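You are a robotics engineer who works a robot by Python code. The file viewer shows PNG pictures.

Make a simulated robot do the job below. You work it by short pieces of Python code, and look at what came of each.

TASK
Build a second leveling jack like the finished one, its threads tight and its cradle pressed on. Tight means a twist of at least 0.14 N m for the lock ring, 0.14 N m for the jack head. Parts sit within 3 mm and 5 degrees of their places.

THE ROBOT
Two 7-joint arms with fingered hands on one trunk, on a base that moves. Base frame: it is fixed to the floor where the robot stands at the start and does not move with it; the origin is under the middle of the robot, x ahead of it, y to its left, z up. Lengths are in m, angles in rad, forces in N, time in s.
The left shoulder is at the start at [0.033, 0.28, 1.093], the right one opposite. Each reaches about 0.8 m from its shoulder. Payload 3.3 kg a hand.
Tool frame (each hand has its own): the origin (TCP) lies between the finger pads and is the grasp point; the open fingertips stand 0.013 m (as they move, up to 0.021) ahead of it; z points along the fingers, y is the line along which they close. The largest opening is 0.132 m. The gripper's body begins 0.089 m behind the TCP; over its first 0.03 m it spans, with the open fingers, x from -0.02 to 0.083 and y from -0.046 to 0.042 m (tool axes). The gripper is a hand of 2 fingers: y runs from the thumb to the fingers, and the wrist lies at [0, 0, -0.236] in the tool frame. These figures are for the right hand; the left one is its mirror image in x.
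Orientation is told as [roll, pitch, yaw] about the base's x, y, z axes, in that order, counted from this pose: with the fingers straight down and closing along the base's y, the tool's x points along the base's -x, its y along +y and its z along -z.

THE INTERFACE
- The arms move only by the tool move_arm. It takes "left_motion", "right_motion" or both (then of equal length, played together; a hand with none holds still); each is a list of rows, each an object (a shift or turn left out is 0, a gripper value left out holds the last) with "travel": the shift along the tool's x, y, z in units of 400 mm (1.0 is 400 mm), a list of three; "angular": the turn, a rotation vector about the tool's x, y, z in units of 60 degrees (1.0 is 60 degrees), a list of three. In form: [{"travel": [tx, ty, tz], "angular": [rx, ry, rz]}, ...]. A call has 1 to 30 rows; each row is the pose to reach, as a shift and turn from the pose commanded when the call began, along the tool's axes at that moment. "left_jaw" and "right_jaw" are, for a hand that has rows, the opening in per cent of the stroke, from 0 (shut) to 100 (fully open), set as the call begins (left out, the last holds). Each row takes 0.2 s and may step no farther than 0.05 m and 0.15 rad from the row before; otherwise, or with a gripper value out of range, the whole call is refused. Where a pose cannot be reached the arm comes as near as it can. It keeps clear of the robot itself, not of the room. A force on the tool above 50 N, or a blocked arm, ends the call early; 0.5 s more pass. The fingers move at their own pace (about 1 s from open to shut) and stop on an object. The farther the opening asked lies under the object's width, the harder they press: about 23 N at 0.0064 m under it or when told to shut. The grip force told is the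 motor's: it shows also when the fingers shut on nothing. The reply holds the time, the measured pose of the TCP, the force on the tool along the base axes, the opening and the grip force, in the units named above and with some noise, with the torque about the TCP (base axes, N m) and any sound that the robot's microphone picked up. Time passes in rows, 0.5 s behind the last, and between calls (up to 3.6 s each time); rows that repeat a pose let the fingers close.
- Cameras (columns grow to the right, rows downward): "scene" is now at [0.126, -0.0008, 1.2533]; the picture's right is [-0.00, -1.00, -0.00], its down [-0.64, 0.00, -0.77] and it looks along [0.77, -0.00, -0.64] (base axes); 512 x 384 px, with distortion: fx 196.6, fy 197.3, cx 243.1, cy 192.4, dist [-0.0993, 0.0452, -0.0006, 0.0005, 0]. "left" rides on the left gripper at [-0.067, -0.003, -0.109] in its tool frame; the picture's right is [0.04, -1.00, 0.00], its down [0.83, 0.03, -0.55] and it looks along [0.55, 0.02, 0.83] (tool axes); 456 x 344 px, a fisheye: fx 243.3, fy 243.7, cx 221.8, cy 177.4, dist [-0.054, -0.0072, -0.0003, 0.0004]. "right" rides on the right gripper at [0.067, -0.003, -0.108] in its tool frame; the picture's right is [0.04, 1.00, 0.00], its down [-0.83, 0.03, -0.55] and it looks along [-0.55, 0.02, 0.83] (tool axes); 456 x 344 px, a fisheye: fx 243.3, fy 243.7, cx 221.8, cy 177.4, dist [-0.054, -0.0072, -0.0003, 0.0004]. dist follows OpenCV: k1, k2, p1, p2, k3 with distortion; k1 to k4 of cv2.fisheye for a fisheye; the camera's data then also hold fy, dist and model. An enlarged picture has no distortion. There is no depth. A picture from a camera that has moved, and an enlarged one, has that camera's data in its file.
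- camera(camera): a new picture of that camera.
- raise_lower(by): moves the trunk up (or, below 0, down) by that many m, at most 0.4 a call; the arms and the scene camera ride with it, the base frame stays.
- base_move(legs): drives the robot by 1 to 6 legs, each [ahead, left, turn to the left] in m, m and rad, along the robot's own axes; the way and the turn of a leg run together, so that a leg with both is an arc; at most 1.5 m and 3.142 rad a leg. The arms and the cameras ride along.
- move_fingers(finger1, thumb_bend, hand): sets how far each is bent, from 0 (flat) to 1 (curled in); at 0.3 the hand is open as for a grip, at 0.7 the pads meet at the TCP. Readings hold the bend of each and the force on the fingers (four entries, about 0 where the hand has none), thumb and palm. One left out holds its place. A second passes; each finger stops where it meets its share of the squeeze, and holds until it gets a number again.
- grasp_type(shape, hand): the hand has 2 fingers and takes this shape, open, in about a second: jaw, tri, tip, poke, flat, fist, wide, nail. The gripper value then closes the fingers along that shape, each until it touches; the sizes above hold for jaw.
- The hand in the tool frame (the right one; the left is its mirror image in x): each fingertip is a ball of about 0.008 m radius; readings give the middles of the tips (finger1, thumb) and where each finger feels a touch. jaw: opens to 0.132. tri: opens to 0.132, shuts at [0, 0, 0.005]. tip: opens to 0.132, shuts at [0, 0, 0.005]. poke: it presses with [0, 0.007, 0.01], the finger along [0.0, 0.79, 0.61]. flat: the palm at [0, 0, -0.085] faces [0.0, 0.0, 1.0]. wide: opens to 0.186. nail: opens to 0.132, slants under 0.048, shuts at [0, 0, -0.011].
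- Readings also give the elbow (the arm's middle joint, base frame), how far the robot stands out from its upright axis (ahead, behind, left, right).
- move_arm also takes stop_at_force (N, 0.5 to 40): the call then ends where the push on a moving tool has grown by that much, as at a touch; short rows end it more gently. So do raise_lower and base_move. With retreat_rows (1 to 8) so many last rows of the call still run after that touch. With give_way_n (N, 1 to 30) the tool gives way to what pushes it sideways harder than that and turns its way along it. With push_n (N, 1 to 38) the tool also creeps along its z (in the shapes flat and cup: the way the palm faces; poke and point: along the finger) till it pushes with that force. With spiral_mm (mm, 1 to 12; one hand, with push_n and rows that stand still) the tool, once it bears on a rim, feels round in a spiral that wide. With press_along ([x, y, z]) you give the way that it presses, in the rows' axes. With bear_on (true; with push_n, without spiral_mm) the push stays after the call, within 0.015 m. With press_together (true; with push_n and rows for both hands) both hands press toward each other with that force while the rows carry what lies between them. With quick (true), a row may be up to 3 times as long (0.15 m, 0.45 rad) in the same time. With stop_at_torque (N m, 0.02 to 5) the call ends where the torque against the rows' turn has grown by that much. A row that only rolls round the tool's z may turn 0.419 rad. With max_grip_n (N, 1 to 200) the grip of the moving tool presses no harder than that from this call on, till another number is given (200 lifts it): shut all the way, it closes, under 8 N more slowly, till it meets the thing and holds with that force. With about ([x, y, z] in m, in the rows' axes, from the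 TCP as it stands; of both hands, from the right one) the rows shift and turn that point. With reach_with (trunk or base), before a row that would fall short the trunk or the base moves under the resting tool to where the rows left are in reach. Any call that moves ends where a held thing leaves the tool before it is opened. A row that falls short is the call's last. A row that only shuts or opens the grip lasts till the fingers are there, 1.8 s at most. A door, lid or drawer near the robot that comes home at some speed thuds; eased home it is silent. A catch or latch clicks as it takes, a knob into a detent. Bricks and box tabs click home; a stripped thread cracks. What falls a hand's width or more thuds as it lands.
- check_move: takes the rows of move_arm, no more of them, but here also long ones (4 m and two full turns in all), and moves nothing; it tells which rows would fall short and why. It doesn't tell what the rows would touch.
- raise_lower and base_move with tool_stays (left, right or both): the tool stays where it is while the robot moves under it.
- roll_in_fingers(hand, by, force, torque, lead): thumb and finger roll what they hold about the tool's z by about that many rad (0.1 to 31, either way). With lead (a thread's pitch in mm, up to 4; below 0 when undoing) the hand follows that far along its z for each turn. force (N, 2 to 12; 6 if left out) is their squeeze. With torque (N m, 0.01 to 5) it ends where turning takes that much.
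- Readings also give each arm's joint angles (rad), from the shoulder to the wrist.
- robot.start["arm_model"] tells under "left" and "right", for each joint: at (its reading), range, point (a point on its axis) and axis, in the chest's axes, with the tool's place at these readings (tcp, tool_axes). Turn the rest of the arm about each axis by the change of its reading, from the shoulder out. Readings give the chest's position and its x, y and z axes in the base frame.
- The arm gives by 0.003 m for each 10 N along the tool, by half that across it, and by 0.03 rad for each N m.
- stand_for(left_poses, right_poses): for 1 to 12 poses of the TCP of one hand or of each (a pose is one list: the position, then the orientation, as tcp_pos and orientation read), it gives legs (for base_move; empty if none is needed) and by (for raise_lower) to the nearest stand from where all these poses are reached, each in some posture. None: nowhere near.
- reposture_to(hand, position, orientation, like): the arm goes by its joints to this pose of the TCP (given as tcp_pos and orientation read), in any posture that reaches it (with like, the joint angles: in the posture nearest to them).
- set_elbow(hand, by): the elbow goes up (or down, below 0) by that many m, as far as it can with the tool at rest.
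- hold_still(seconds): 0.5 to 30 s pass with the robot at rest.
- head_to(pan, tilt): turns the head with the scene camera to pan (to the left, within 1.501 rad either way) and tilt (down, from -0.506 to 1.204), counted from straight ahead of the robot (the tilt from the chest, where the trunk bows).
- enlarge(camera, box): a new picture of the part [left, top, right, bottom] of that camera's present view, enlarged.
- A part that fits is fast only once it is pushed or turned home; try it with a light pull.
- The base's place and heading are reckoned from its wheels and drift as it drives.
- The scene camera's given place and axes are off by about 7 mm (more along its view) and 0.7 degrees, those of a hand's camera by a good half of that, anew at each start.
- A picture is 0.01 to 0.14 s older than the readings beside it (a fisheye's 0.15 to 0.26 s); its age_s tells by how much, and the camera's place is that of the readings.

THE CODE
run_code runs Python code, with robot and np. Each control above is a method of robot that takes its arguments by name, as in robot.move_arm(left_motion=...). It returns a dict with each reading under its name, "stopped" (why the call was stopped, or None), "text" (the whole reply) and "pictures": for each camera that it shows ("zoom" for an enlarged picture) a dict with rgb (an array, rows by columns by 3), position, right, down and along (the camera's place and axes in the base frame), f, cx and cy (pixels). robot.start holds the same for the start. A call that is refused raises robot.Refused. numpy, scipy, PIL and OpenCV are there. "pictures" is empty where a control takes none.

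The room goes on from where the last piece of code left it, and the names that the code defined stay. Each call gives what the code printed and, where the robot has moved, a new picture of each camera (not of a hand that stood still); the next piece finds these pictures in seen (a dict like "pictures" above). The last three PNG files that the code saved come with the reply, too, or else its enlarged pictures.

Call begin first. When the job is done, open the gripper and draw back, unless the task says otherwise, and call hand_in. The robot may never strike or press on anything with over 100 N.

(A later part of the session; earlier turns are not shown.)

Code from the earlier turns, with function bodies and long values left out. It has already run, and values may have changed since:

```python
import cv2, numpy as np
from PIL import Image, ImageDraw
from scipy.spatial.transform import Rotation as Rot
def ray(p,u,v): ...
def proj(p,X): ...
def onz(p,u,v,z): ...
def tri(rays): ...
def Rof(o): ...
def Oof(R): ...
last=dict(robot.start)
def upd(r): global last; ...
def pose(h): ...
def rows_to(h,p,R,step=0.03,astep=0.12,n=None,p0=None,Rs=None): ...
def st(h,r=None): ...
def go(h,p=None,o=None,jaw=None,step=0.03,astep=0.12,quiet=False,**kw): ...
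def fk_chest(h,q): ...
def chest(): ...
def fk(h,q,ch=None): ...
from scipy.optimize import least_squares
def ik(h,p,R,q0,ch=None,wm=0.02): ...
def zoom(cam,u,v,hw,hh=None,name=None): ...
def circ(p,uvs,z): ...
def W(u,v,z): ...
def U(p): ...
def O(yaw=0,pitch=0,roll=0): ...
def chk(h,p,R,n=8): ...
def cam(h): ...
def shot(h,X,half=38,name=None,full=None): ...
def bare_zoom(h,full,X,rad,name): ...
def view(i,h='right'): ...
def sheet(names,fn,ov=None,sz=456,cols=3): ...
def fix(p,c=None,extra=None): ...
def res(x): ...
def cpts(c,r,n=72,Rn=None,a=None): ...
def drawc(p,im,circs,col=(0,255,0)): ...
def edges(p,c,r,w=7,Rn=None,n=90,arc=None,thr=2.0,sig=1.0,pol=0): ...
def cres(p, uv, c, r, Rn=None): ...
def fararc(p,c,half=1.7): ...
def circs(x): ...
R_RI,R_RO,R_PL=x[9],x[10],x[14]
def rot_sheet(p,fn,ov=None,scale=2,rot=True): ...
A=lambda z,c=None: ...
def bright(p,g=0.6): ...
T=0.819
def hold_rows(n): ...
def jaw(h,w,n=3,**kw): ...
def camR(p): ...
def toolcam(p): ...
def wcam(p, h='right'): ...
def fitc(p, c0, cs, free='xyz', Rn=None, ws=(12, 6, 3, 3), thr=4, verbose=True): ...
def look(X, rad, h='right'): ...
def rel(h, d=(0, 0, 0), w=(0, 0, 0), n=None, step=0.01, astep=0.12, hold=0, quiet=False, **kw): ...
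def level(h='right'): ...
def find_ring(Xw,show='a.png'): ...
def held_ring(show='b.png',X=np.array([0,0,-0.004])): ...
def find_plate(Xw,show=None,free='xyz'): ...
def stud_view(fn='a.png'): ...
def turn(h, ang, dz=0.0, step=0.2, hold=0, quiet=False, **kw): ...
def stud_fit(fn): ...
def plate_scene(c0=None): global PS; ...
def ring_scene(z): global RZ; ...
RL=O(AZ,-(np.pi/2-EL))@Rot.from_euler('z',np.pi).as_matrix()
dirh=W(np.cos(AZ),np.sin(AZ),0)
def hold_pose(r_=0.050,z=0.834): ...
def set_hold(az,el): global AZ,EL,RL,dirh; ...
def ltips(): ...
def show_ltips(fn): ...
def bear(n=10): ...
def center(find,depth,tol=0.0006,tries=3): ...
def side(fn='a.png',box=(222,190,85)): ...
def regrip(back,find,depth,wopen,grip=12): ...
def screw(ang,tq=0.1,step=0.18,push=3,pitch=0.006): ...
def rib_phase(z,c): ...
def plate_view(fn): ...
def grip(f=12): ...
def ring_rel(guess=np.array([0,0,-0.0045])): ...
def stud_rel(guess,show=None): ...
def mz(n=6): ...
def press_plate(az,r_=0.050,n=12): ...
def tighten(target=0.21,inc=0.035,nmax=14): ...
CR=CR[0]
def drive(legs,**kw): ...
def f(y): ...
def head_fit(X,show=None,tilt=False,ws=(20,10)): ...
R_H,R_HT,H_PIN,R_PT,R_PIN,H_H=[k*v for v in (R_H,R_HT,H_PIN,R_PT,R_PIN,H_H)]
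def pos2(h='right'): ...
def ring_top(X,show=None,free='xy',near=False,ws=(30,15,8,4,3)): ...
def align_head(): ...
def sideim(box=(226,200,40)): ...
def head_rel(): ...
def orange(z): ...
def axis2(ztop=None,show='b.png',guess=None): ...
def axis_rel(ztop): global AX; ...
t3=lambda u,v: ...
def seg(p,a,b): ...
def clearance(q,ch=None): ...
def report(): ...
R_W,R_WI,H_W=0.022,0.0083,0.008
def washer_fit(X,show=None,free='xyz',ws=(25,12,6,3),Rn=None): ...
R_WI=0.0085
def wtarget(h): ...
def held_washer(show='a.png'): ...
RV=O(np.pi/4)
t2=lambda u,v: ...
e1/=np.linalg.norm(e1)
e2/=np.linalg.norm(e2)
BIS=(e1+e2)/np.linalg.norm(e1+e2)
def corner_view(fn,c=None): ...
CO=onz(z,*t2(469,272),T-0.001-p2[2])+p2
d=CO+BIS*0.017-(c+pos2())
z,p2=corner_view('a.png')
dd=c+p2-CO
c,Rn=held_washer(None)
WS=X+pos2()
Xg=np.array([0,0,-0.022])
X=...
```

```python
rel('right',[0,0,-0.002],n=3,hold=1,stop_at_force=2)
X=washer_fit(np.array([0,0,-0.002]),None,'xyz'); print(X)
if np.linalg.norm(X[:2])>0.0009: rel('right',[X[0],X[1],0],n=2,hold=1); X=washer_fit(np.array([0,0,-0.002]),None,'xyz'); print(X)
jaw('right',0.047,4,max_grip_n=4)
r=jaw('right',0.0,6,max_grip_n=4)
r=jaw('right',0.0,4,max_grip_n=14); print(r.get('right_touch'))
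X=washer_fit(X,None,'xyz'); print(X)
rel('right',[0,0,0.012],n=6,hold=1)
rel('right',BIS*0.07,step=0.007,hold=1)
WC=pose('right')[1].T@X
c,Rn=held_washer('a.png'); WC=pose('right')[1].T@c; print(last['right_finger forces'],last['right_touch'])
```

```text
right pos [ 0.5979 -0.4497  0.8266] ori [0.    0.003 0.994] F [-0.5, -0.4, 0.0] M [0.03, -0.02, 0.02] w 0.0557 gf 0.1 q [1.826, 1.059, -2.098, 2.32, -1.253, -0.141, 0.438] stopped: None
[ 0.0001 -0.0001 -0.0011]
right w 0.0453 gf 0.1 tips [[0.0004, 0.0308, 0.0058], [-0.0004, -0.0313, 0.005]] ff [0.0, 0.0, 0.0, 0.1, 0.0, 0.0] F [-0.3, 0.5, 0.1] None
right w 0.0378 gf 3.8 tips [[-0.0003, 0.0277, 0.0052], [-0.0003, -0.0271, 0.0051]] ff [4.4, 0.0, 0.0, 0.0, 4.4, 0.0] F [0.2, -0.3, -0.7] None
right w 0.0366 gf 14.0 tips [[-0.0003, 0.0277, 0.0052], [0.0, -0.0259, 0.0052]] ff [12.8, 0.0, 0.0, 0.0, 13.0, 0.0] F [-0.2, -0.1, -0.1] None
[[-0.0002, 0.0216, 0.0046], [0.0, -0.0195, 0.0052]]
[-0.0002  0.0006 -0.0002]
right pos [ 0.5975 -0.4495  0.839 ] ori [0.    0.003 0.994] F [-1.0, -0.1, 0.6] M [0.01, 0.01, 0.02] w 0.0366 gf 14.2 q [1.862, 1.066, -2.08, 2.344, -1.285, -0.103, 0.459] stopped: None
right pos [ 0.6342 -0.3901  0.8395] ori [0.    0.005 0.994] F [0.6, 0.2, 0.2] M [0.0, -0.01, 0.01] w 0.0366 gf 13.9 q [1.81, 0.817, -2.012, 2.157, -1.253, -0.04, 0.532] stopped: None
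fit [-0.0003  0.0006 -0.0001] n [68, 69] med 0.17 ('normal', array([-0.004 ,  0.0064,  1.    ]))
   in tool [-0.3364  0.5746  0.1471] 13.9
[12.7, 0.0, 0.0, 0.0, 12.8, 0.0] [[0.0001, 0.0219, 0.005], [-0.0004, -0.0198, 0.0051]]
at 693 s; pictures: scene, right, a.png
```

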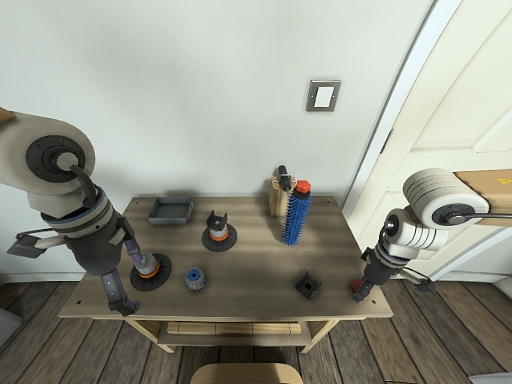

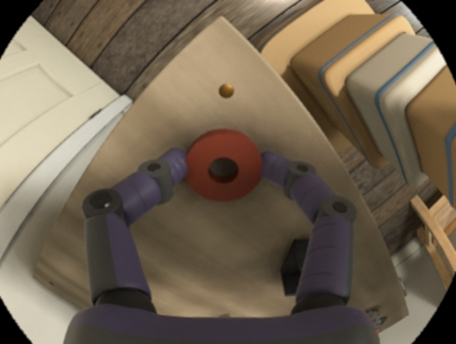

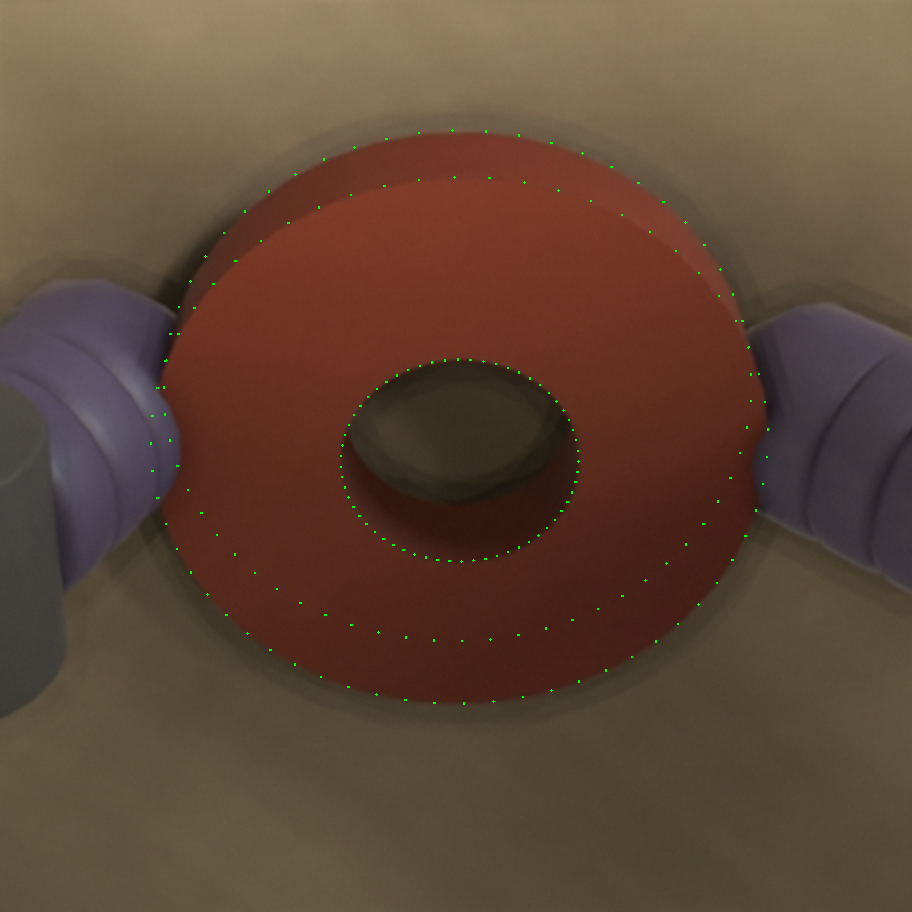

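```python
go('right',W(0.565,-0.50,0.845),O(0),step=0.008,astep=0.08)
c,Rn=held_washer(None)
go('right',W(0.565,-0.50,0.925),O(0),step=0.01)
c,Rn=held_washer(None)
r=drive([[-0.03,0,0],[0,0.47,-0.008]])
st('right'); print(U(pose('right')[0]))
c,Rn=held_washer('a.png')
```

```text
right pos [ 0.6562 -0.371   0.8446] ori [-0.001  0.001  0.211] F [0.7, 0.3, -0.2] M [0.03, 0.02, 0.02] w 0.0366 gf 13.9 q [1.798, 0.744, -1.99, 2.04, -1.251, 0.0, 1.279] stopped: None
fit [ 0.0002  0.0006 -0.0001] n [68, 70] med 0.2 ('normal', array([-0.0018,  0.006 ,  1.    ]))
   in tool [-0.3069  0.5563  0.1218] 13.9
right pos [ 0.6562 -0.3729  0.9256] ori [ 0.004 -0.003  0.203] F [-0.8, 0.0, -0.1] M [0.0, 0.0, 0.01] w 0.0366 gf 14.1 q [2.114, 0.742, -2.051, 2.124, -1.272, 0.25, 1.349] stopped: None
fit [ 0.0002  0.0006 -0.0001] n [69, 68] med 0.2 ('normal', array([-0.005 , -0.0011,  1.    ]))
   in tool [-0.3119  0.5612  0.1383] 14.1
drive None [0.1256, 0.286, 0.217] table [0.1822 0.2537]
right pos [0.525  0.0826 0.9255] ori [ 0.006 -0.003  0.202] F [0.5, -0.2, -0.7] M [-0.01, -0.01, 0.01] w 0.0366 gf 14.0 q [2.114, 0.745, -2.049, 2.124, -1.272, 0.25, 1.347] stopped: None
[ 0.5307 -0.0281  0.9255]
fit [0.0001 0.0006 0.0001] n [68, 70] med 0.21 ('normal', array([-0.0016, -0.0016,  1.    ]))
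   in tool [-0.1904  0.5833 -0.0757] 14.0
at 701 s; pictures: scene, right, left, a.png
```

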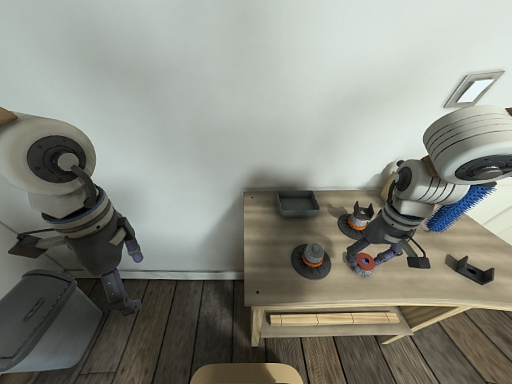

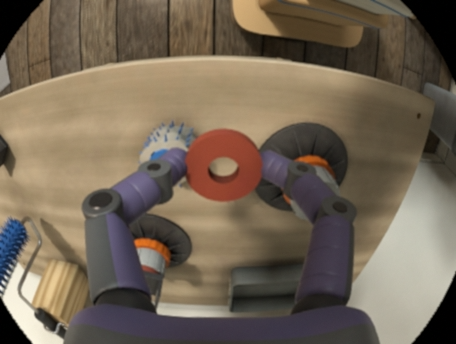

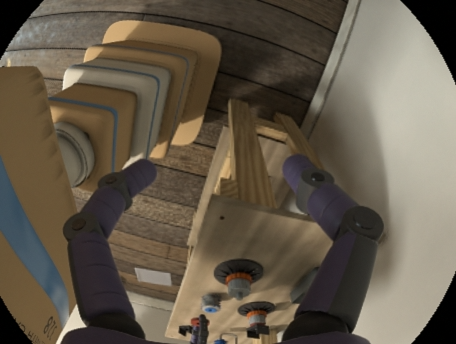

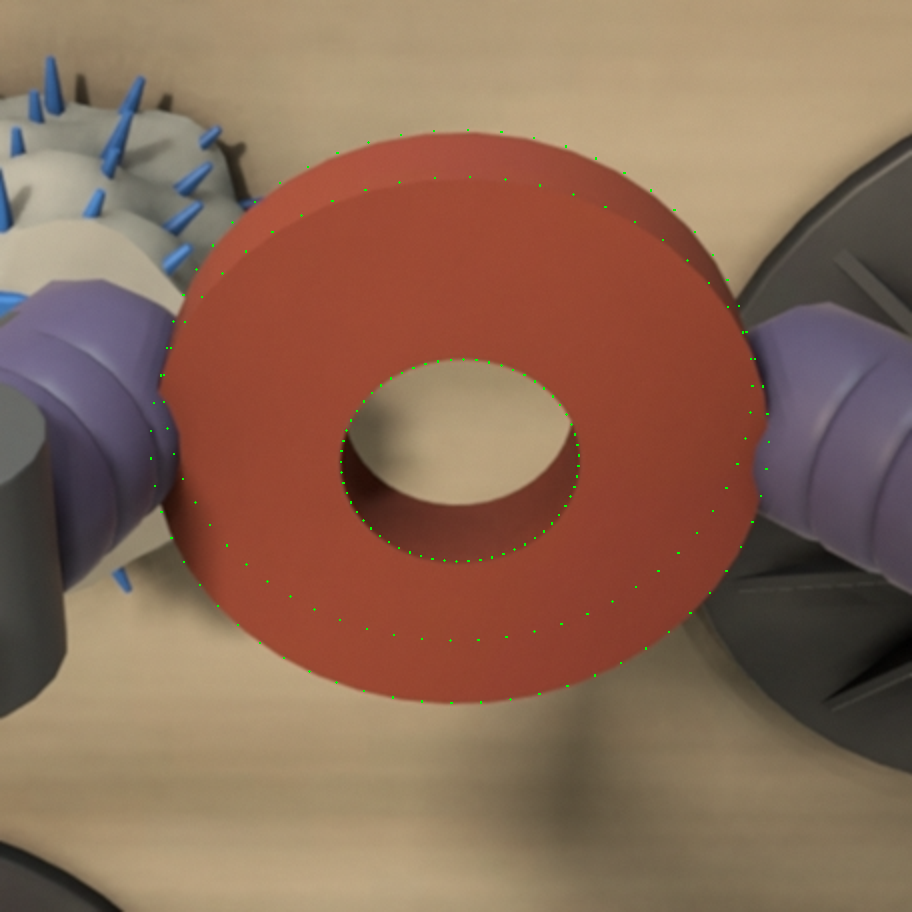

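```python
YW=0.66
p=wcam(cam('right')); p2=pos2(); X=onz(p,303,166,0.822-p2[2]); AX=(X+p2)[:2]; print(AX)
d=W(np.cos(YW),np.sin(YW),0)
go('right',np.r_[AX,0.95]+d*0.055,O(YW),step=0.012); upd(robot.hold_still(seconds=0.5))
p2=pos2(); X=np.r_[AX,0.8485]-p2; z=look(X,0.04)
c=fitc(orange(z),X,[(0,R_RO,False,-1)],ws=(40,20,8,4),free='xy',thr=8); AX=(c+p2)[:2]; print(AX)
rot_sheet(bright(z,0.8),'a.png',[(c,R_RO),(c+[0,0,0.025],R_H),(c+[0,0,0.026+H_PIN],R_PT)],rot=False,scale=2)
```

```text
[0.5623 0.1841]
right pos [0.5989 0.2265 0.9497] ori [-0.001 -0.002  0.865] F [-0.1, -0.2, 0.2] M [0.03, -0.04, 0.02] w 0.0371 gf 14.6 q [2.061, 0.188, -2.066, 1.447, -1.227, 0.492, 0.586] stopped: None
fit [-0.029  -0.039  -0.1027] n [44] med 0.62 
[0.5695 0.1873]
at 705 s; pictures: scene, right, a.png
```

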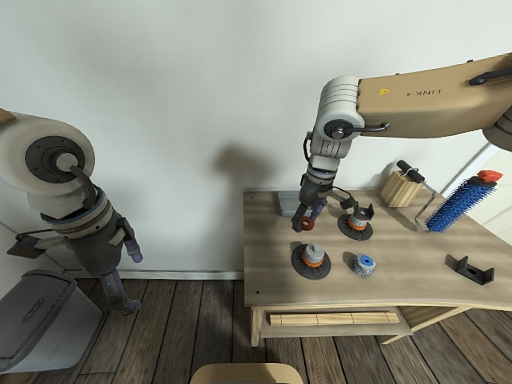

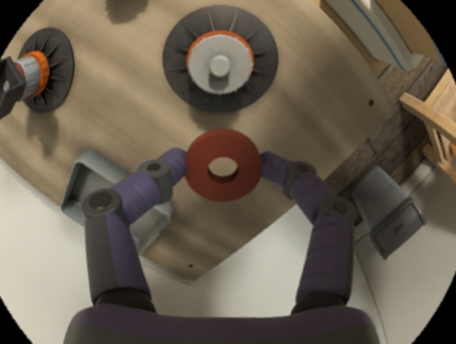

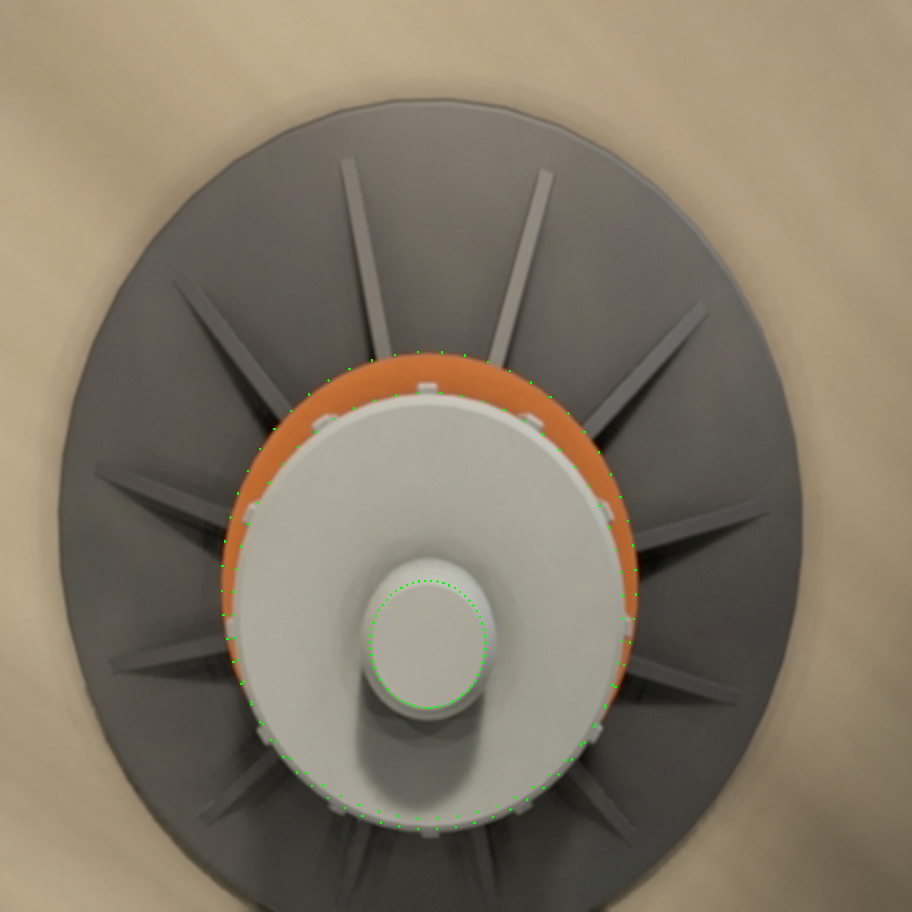

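```python
go('right',np.r_[AX,0.915],O(YW),step=0.01)
go('left',hold_pose(0.15,0.93),RL); go('left',hold_pose(0.125,0.862),RL,step=0.015,stop_at_force=4)
def to_axis(off,z,n=None):
    p2=pos2(); e=np.r_[AX,z]-p2-np.r_[(pose('right')[1]@off)[:2],0]
    return rel('right',e,level()*0.7,step=0.004,n=n,hold=1,stop_at_force=3)
to_axis(WC,0.9015)
def wash_check():
    c,Rn=held_washer(None); p2=pos2(); X=np.r_[AX,0.8895]-p2
    z=look(np.array([0,0,-0.01]),0.034)
    a,b=fararc(z,X,1.1); cr=fitc(orange(z),X-[0,0,0.053],[(0,0.0281,(a+np.pi,b+np.pi),-1)],ws=(15,8,6),free='xy',verbose=False,thr=8)
    Rc=pose('right')[1]; print('err by pose (tool)',(Rc.T@(X-c))[:2]*1000,'by ring',(Rc.T@np.r_[(cr-c)[:2],0])[:2]*1000)
    rot_sheet(bright(z,0.8),'b.png',[(X,R_PT),(X-[0,0,0.0156],R_H),(c-[0,0,H_W],R_WI),(cr,0.0281)],rot=False,scale=2)
    return c
c=wash_check(); zl=side('a.png',(226,220,36))
```

```text
right pos [0.5694 0.1875 0.9159] ori [-0.002 -0.002  0.871] F [-0.4, -0.4, 0.5] M [0.01, 0.04, 0.02] w 0.0371 gf 13.6 q [2.037, 0.351, -2.077, 1.733, -1.161, 0.342, 0.698] stopped: None
left pos [0.4496 0.2854 0.9349] ori [-0.003  0.8    2.439] F [-0.2, -0.3, -0.5] M [-0.01, -0.03, 0.02] w 0.0699 gf 0.1 q [1.848, -0.056, -1.834, 2.232, -0.983, -0.747, 1.255] stopped: None
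left pos [0.4717 0.2712 0.8648] ori [0.002 0.805 2.442] F [0.2, -0.3, -0.3] M [0.03, -0.03, 0.01] w 0.0699 gf 0.0 q [1.635, -0.054, -1.995, 2.026, -0.679, -0.846, 0.866] stopped: None
right pos [0.5701 0.1873 0.8993] ori [0.    0.    0.873] F [0.6, -0.7, -0.3] M [0.0, 0.02, -0.01] w 0.0371 gf 13.7 q [2.009, 0.347, -2.084, 1.726, -1.15, 0.318, 0.698] stopped: None
fit [ 0.      0.0005 -0.0001] n [67, 70] med 0.21 ('normal', array([-0.0009,  0.0021,  1.    ]))
   in tool [-0.4147  0.3009  0.0836] 13.7
err by pose (tool) [0.483  0.1964] by ring [1.1588 0.4582]
at 715 s; pictures: scene, right, left, b.png, a.png
```

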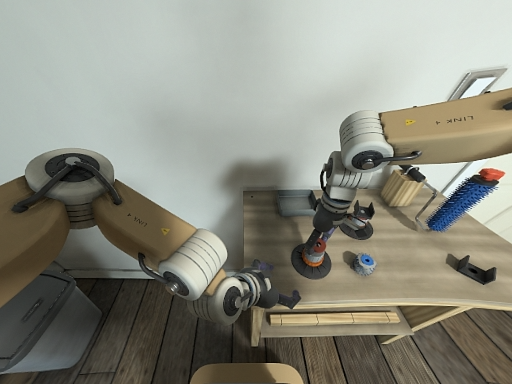

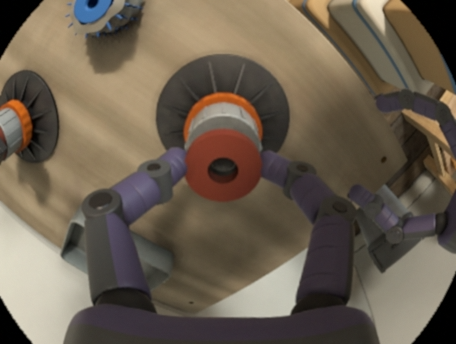

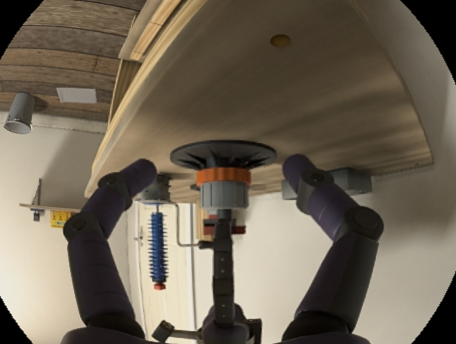

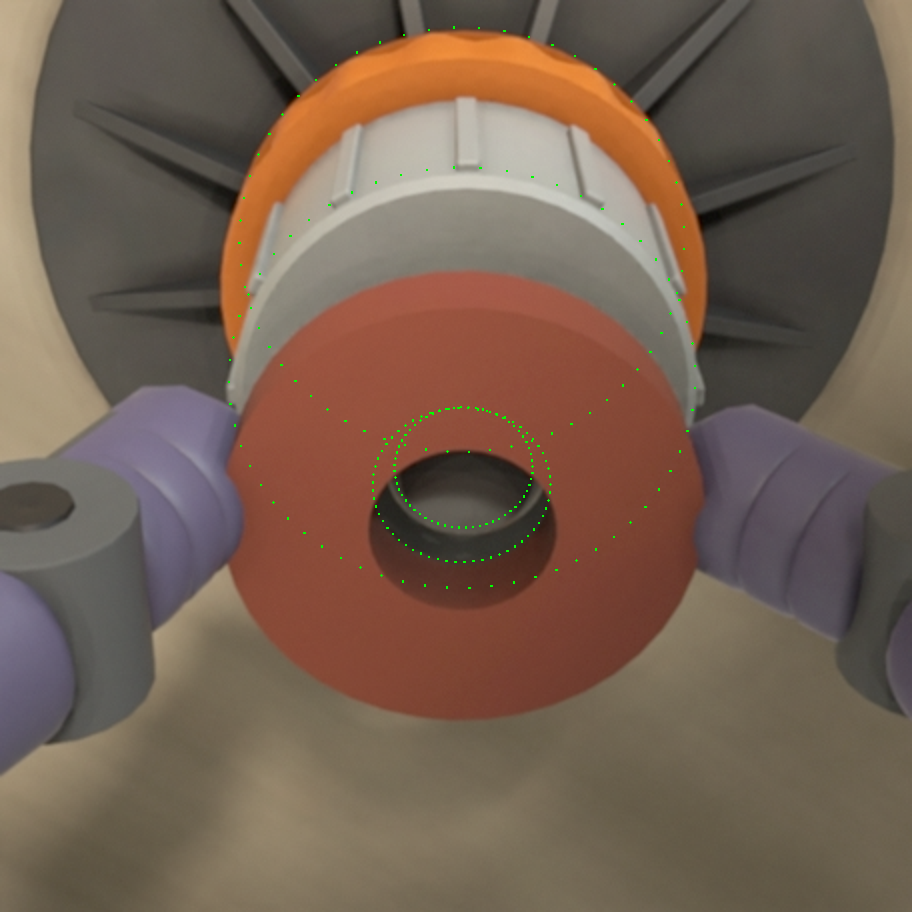

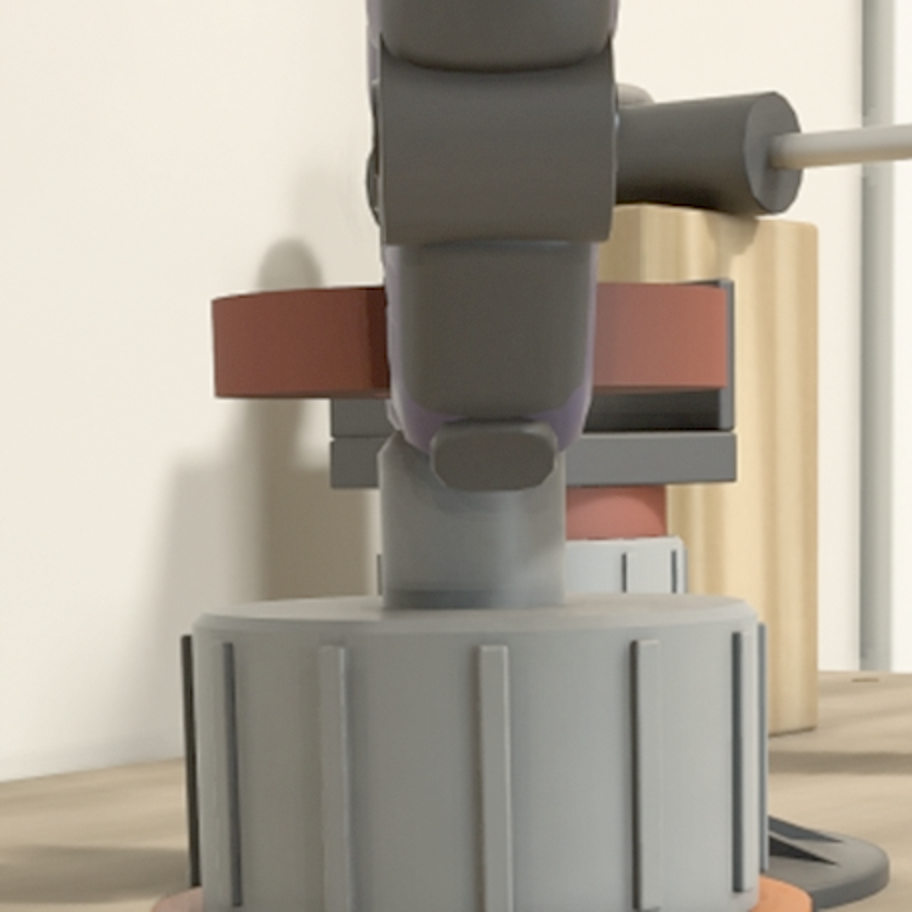

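```python
r=rel('right',[0,0,-0.020],n=20,stop_at_force=3)
c,Rn=held_washer('b.png'); print('washer top',(c+pos2())[2]); zl=side('a.png',(226,210,36))
```

```text
right pos [0.5692 0.1865 0.8886] ori [0.    0.    0.873] F [-0.2, 0.8, 0.5] M [-0.01, -0.01, -0.01] w 0.037 gf 14.0 q [1.983, 0.342, -2.087, 1.723, -1.138, 0.291, 0.7] stopped: stopped in row 15 (right hand): the force on the tool changed by as much as was asked; the commanded pose now lies on the row's line, as far along as the tool got
fit [ 0.0004  0.0005 -0.0001] n [68, 68] med 0.15 ('normal', array([0.0078, 0.0058, 1.    ]))
   in tool [-0.6593  0.0001  0.1087] 14.0
washer top 0.8882913092329118
at 718 s; pictures: scene, right, b.png, a.png
```

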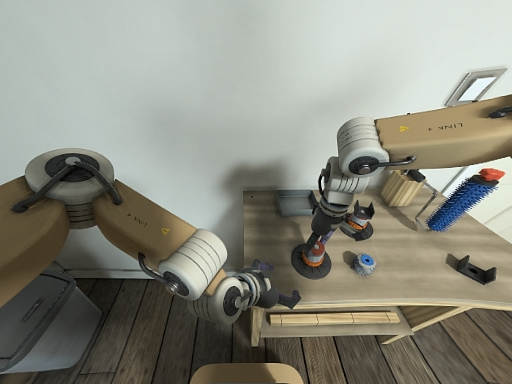

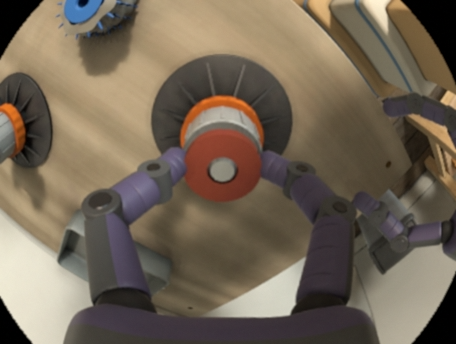

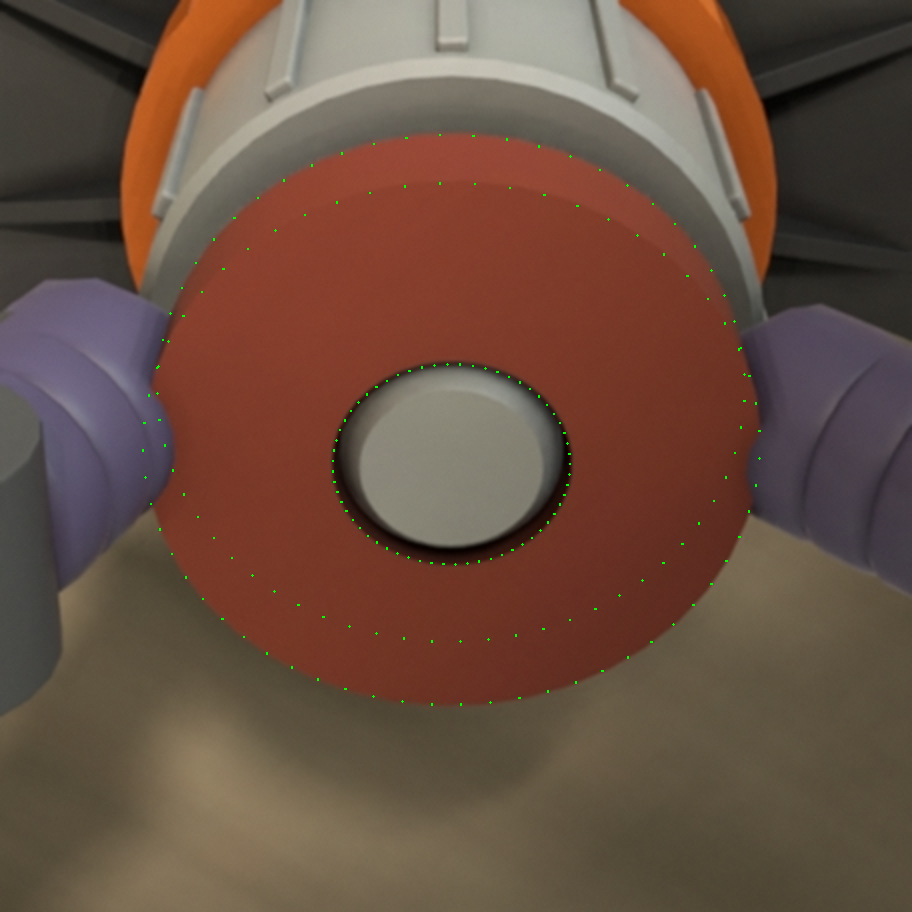

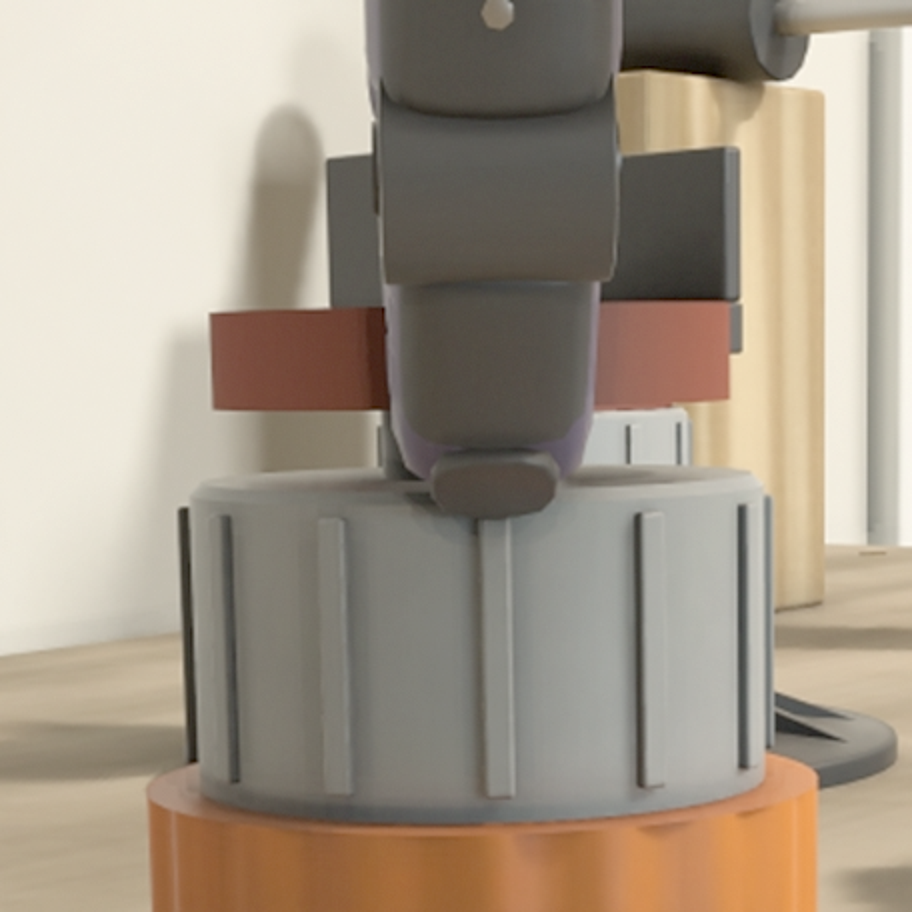

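```python
jaw('right',0.058,5,max_grip_n=5)
rel('right',[0,0,0.045],step=0.008,hold=1)
zl=side('a.png',(226,205,36))
p2=pos2(); X=np.r_[AX,0.8825]-p2; z=look(X,0.034); a,b=fararc(z,X,1.5)
c=fitc(z,X,[(0,R_W,(a,b)),(0,R_W,(a+np.pi+0.4,b+np.pi-0.4))],ws=(8,4,3),thr=2); print(c+p2)
rot_sheet(bright(z,0.8),'b.png',[(c,R_W)],rot=False,scale=2)
```

```text
right w 0.0577 gf 0.0 tips [[-0.0007, 0.0373, 0.0045], [0.0006, -0.0377, 0.0057]] ff [0.0, 0.0, 0.0, 0.0, 0.0, 0.0] F [-0.2, 0.8, -0.5] None
right pos [0.5701 0.1882 0.9327] ori [ 0.    -0.001  0.873] F [-0.1, 0.3, -0.3] M [0.01, 0.0, 0.03] w 0.0577 gf 0.1 q [2.073, 0.353, -2.044, 1.726, -1.206, 0.386, 0.688] stopped: None
fit [-0.0026 -0.0033 -0.0411] n [67, 48] med 0.72 
[0.5674 0.1843 0.892 ]
at 722 s; pictures: scene, right, a.png, b.png
```

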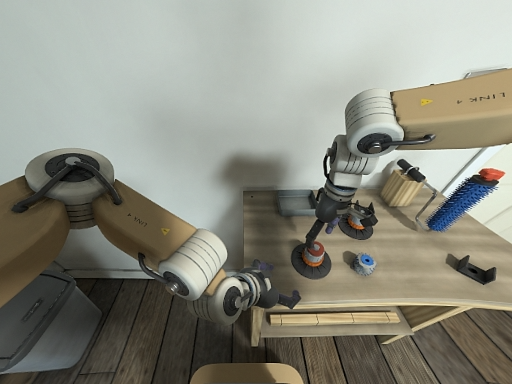

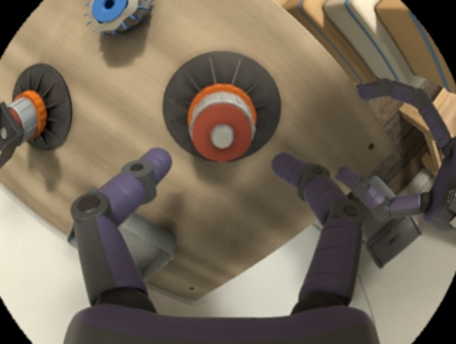

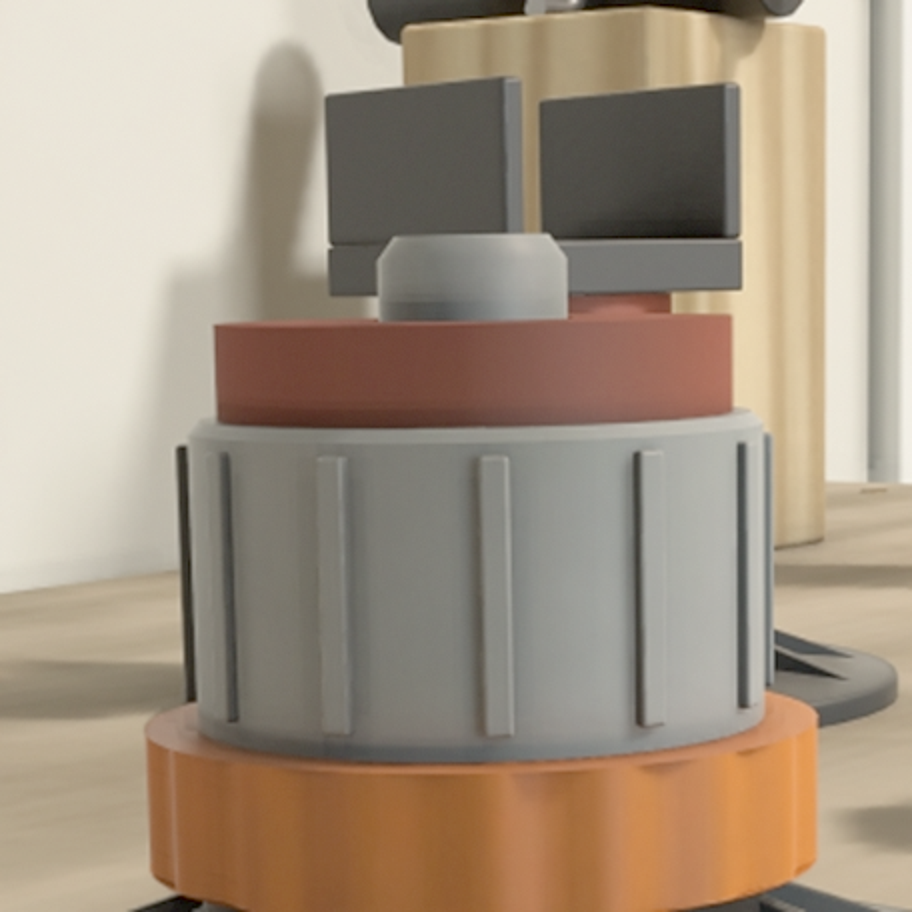

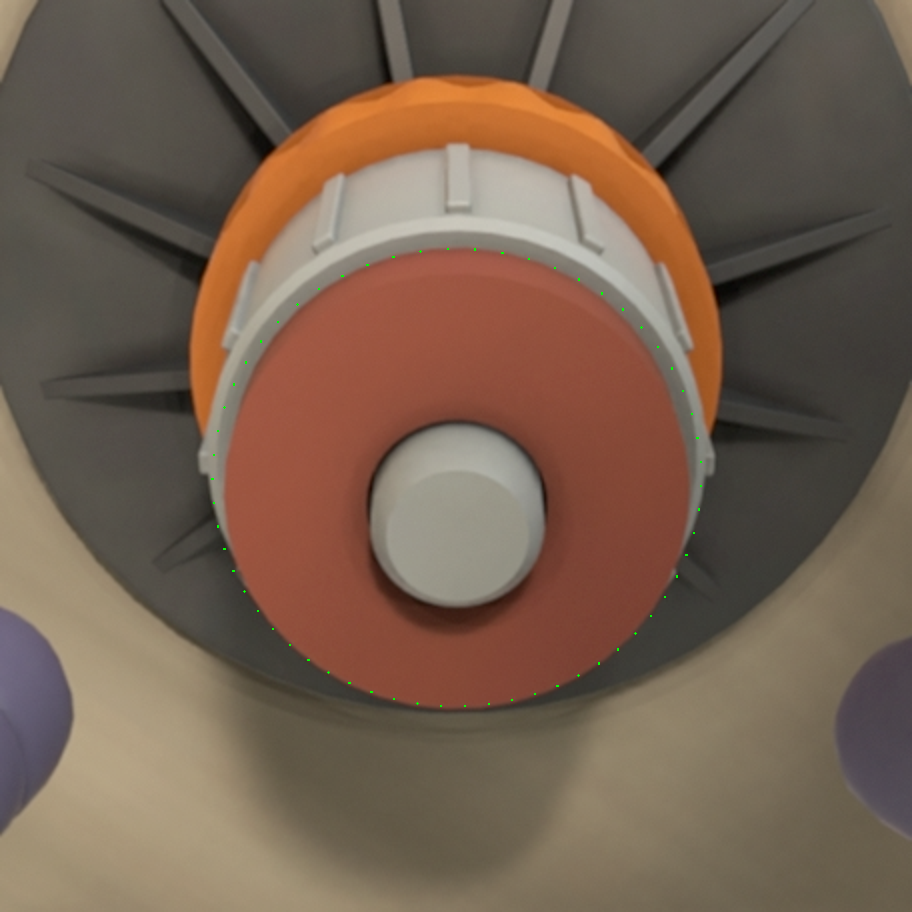

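```python
rel('left',np.r_[-dirh[:2]*0.025,0.07],step=0.02,quiet=True)
go('left',W(0.44,0.45,1.03),O(1.9,0,0))
go('right',W(0.60,0.03,1.0),O(0)); go('right',W(0.66,-0.06,1.01),O(0)); upd(robot.hold_still(seconds=0.5))
p=wcam(cam('right')); p2=pos2(); FINc=np.array([0.725,0.02,0.9])
zf=look(FINc-p2,0.05); zf_p=p2; Image.fromarray(bright(zf,0.7)['rgb']).resize((912,912),Image.BICUBIC).save('a.png')
go('right',W(0.52,0.0,1.0),O(0))
drive([[0,-0.36,0]])
go('right',np.r_[CR[:2],0.95]+W(0.0,0,0),O(0)); upd(robot.hold_still(seconds=0.5)); report()
p2=pos2(); zc1=look(CR-p2+[0,0,0.01],0.045); zc1_p=p2; Image.fromarray(bright(zc1,0.6)['rgb']).resize((912,912),Image.BICUBIC).save('b.png')
```

```text
left pos [0.3344 0.5288 1.0304] ori [ 0.001 -0.002  2.106] F [0.3, -1.5, 0.0] M [-0.02, -0.02, -0.02] w 0.0699 gf 0.1 q [2.365, 0.52, -1.679, 2.388, -1.246, 0.646, 0.684] stopped: None
right pos [0.5813 0.1532 1.0005] ori [ 0.002 -0.003  0.208] F [-0.3, 0.8, -0.1] M [0.0, 0.02, 0.01] w 0.0577 gf 0.0 q [2.269, 0.419, -2.096, 1.707, -1.264, 0.56, 1.227] stopped: None
right pos [0.657  0.0783 1.0098] ori [0.    0.008 0.213] F [0.1, -0.6, 0.0] M [0.04, 0.0, 0.02] w 0.0577 gf 0.1 q [2.251, 0.408, -2.328, 1.286, -1.306, 0.691, 0.749] stopped: None
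right pos [0.5105 0.1065 1.0011] ori [-0.001 -0.001  0.211] F [0.8, 0.5, 0.8] M [-0.01, 0.0, 0.0] w 0.0577 gf 0.1 q [2.37, 0.644, -2.046, 2.136, -1.265, 0.51, 1.435] stopped: None
drive None [0.2092, -0.0783, 0.224] table [ 0.1884 -0.12  ]
right pos [ 0.6191 -0.2644  0.9495] ori [0.003 0.008 0.211] F [-0.6, -0.1, 0.2] M [-0.06, -0.01, 0.0] w 0.0577 gf 0.1 q [2.22, 0.649, -2.119, 2.037, -1.222, 0.37, 1.326] stopped: None
   clear [0.247 0.183 0.132]
at 735 s; pictures: scene, right, left, a.png, b.png
```

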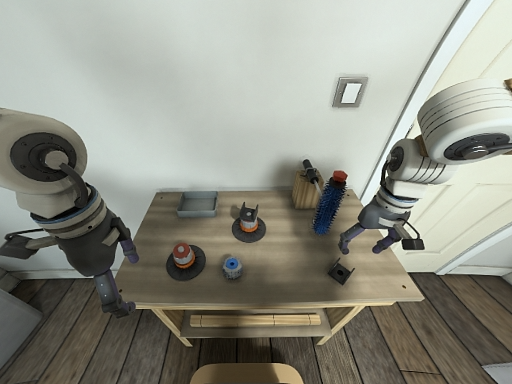

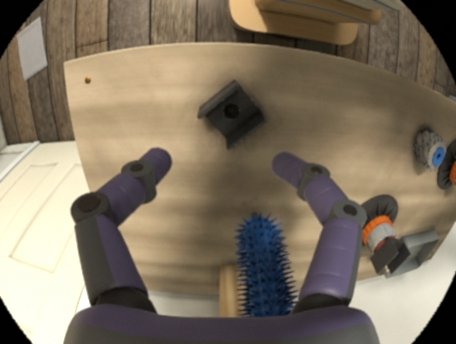

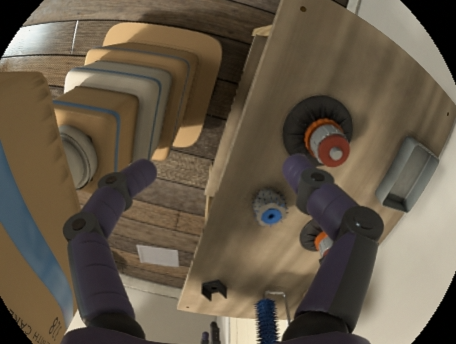

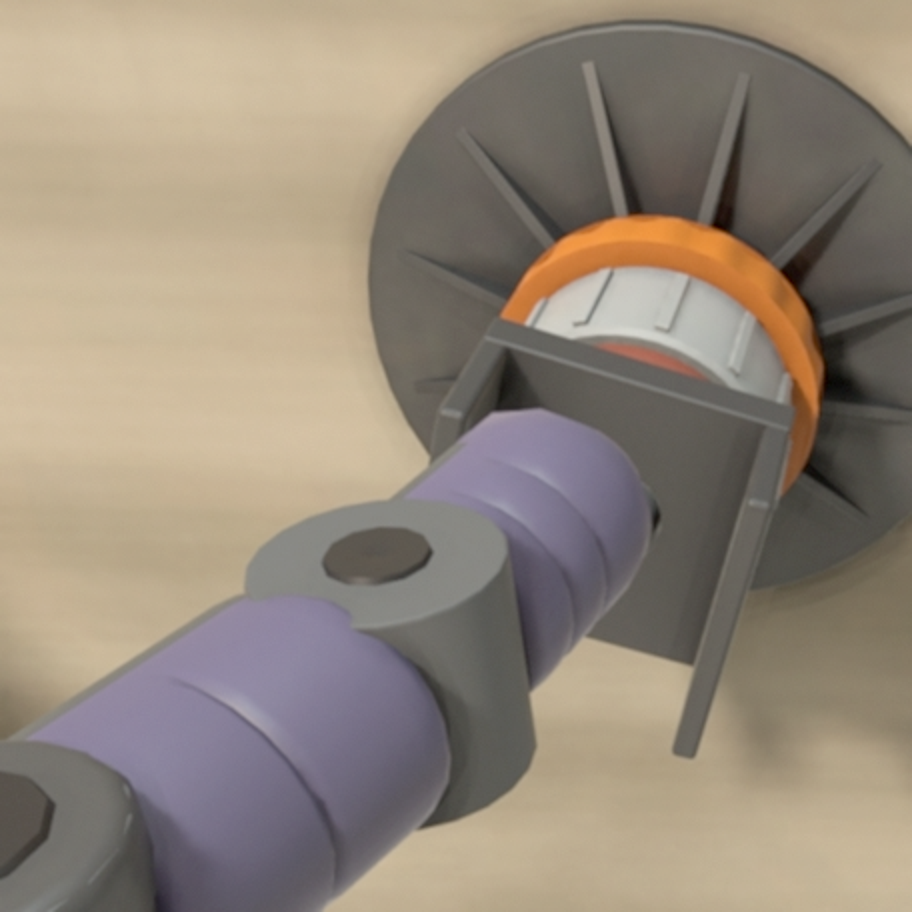

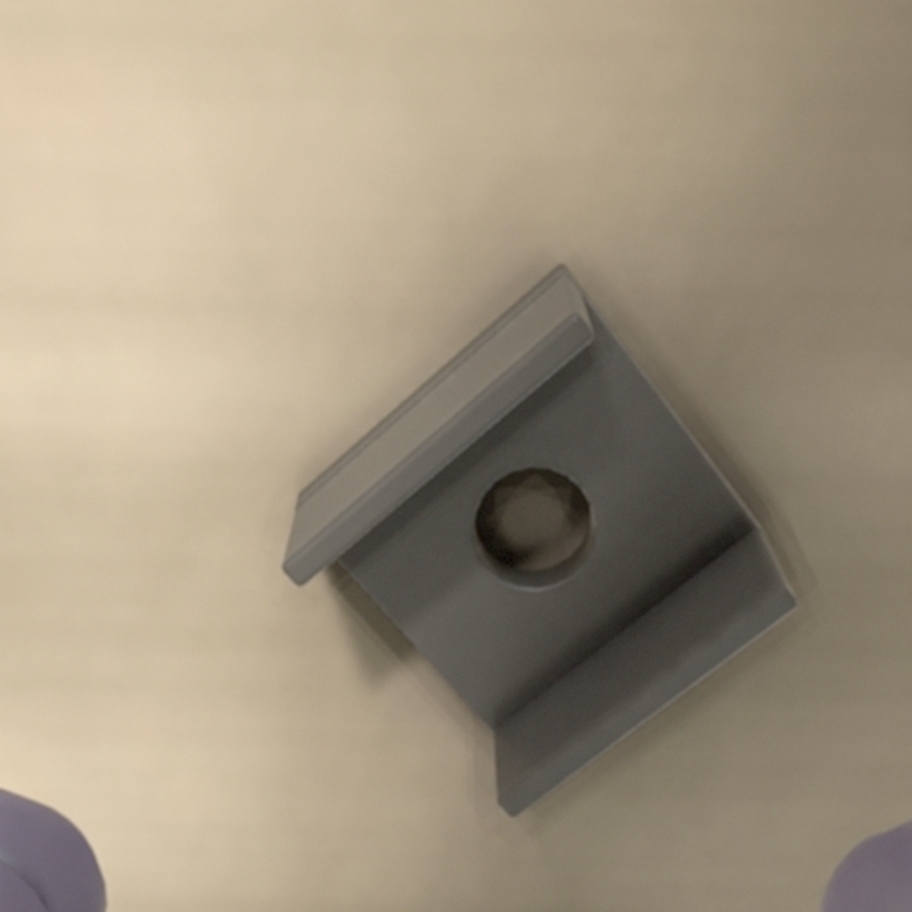

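```python
a1=onz(zf,*t2(497,318),0.8825-zf_p[2]);a2=onz(zf,*t2(792,406),0.8825-zf_p[2]); a3=onz(zf,*t2(770,503),0.917-zf_p[2]);a4=onz(zf,*t2(694,757),0.917-zf_p[2])
print('fin width',np.linalg.norm(a2-a1),'dir of edge',np.arctan2(*(a2-a1)[1::-1]),'wall len',np.linalg.norm(a4-a3),'wall dir',np.arctan2(*(a4-a3)[1::-1]))
def cr_pts(y):
    cx,cy,th,L,Wd,H,tw,tf=y; ex_=np.array([np.cos(th),np.sin(th),0]); ey_=np.array([-np.sin(th),np.cos(th),0]); c=np.array([cx,cy,T])
    P=lambda a,b,h:c+a*ex_+b*ey_+[0,0,h]
    return P,[P(L/2,-Wd/2,H),P(-L/2,-Wd/2,H),P(L/2,-Wd/2+tw,H),P(-L/2,-Wd/2+tw,H),P(L/2,Wd/2,H),P(-L/2,Wd/2,H),P(L/2,-Wd/2,0),P(-L/2,-Wd/2,0),P(0,0,tf),P(L/2,Wd/2-tw,tf),P(-L/2,Wd/2-tw,tf)]
uv=np.array([t2(*k) for k in [(282,570),(576,312),(300,587),(595,338),(513,817),(799,603),(301,492),(562,262),(534,528),(495,727),(755,528)]])
s=least_squares(lambda y:(proj(zc1,np.array(cr_pts(y)[1])-zc1_p)-uv).ravel(),[CR[0],CR[1],-0.7,0.046,0.05,0.035,0.004,0.008],x_scale=[1e-3,1e-3,.02,1e-3,1e-3,1e-3,1e-3,1e-3]); print(s.x,s.fun.round(1)); CY=s.x.copy()
```

```text
fin width 0.04636671073373334 dir of edge 1.4904212497955276 wall len 0.04719783419933257 wall dir -0.08066465198189006
[ 0.622  -0.2522 -0.6231  0.0471  0.046   0.0322  0.0034  0.0085] [ 0.2 -0.9  0.2  0.8  0.4  0.4 -0.5 -0.6 -0.   0.2 -0.4  0.5  0.1  0.  -0.1  0.   0.3 -0.3 -0.6  1.   0.4 -1.1]
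at 735 s; pictures: none, as the robot has not moved
```

```python
CRc=np.r_[CY[:2],T+CY[7]]; THC=CY[2]; CL,CW,CH,CTW,CTF=CY[3:]
RG_=Rof([0,0,THC]); R_CH=0.0086
jaw('right',0.062,3)
go('right',np.r_[CRc[:2],0.885],RG_,step=0.015,stop_at_force=4); report()
def cr_draw(z,c,th,fn,scale=2,Rn=np.eye(3)):
    im=Image.fromarray(bright(z,0.6)['rgb']).resize((456*scale,456*scale),Image.BICUBIC); d=ImageDraw.Draw(im)
    Rz=Rn@Rot.from_euler('z',th).as_matrix()
    pts=[[a*CL/2,b*w_,h-CTF] for a in (-1,1) for b in (-1,1) for w_,h in [(CW/2,0),(CW/2,CH),(CW/2-CTW,CH),(CW/2-CTW,CTF)]]
    for u,v in (proj(z,np.array(pts)@Rz.T+c)+0.5)*scale-0.5: d.ellipse((u-2.5,v-2.5,u+2.5,v+2.5),outline=(255,0,0))
    for u,v in (proj(z,cpts(c,R_CH,40,Rn))+0.5)*scale-0.5: d.ellipse((u-.7,v-.7,u+.7,v+.7),fill=(0,255,0))
    im.save(fn)
p2=pos2(); X=CRc-p2; z=look(X+[0,0,0.01],0.04); cr_draw(z,X,THC,'a.png')
```

```text
right w 0.0611 gf 0.0 tips [[-0.0001, 0.0382, 0.0051], [0.0, -0.0391, 0.0052]] ff [0.0, 0.1, 0.1, 0.0, 0.1, 0.1] F [-0.1, -1.1, 0.0] None
right pos [ 0.6213 -0.2536  0.8843] ori [ 0.002 -0.001 -0.624] F [-0.8, -0.6, -0.2] M [0.01, 0.01, -0.02] w 0.0612 gf 0.0 q [2.009, 0.623, -2.094, 2.009, -1.183, 0.175, 2.183] stopped: None
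   clear [0.193 0.143 0.126]
at 739 s; pictures: scene, right, a.png
```

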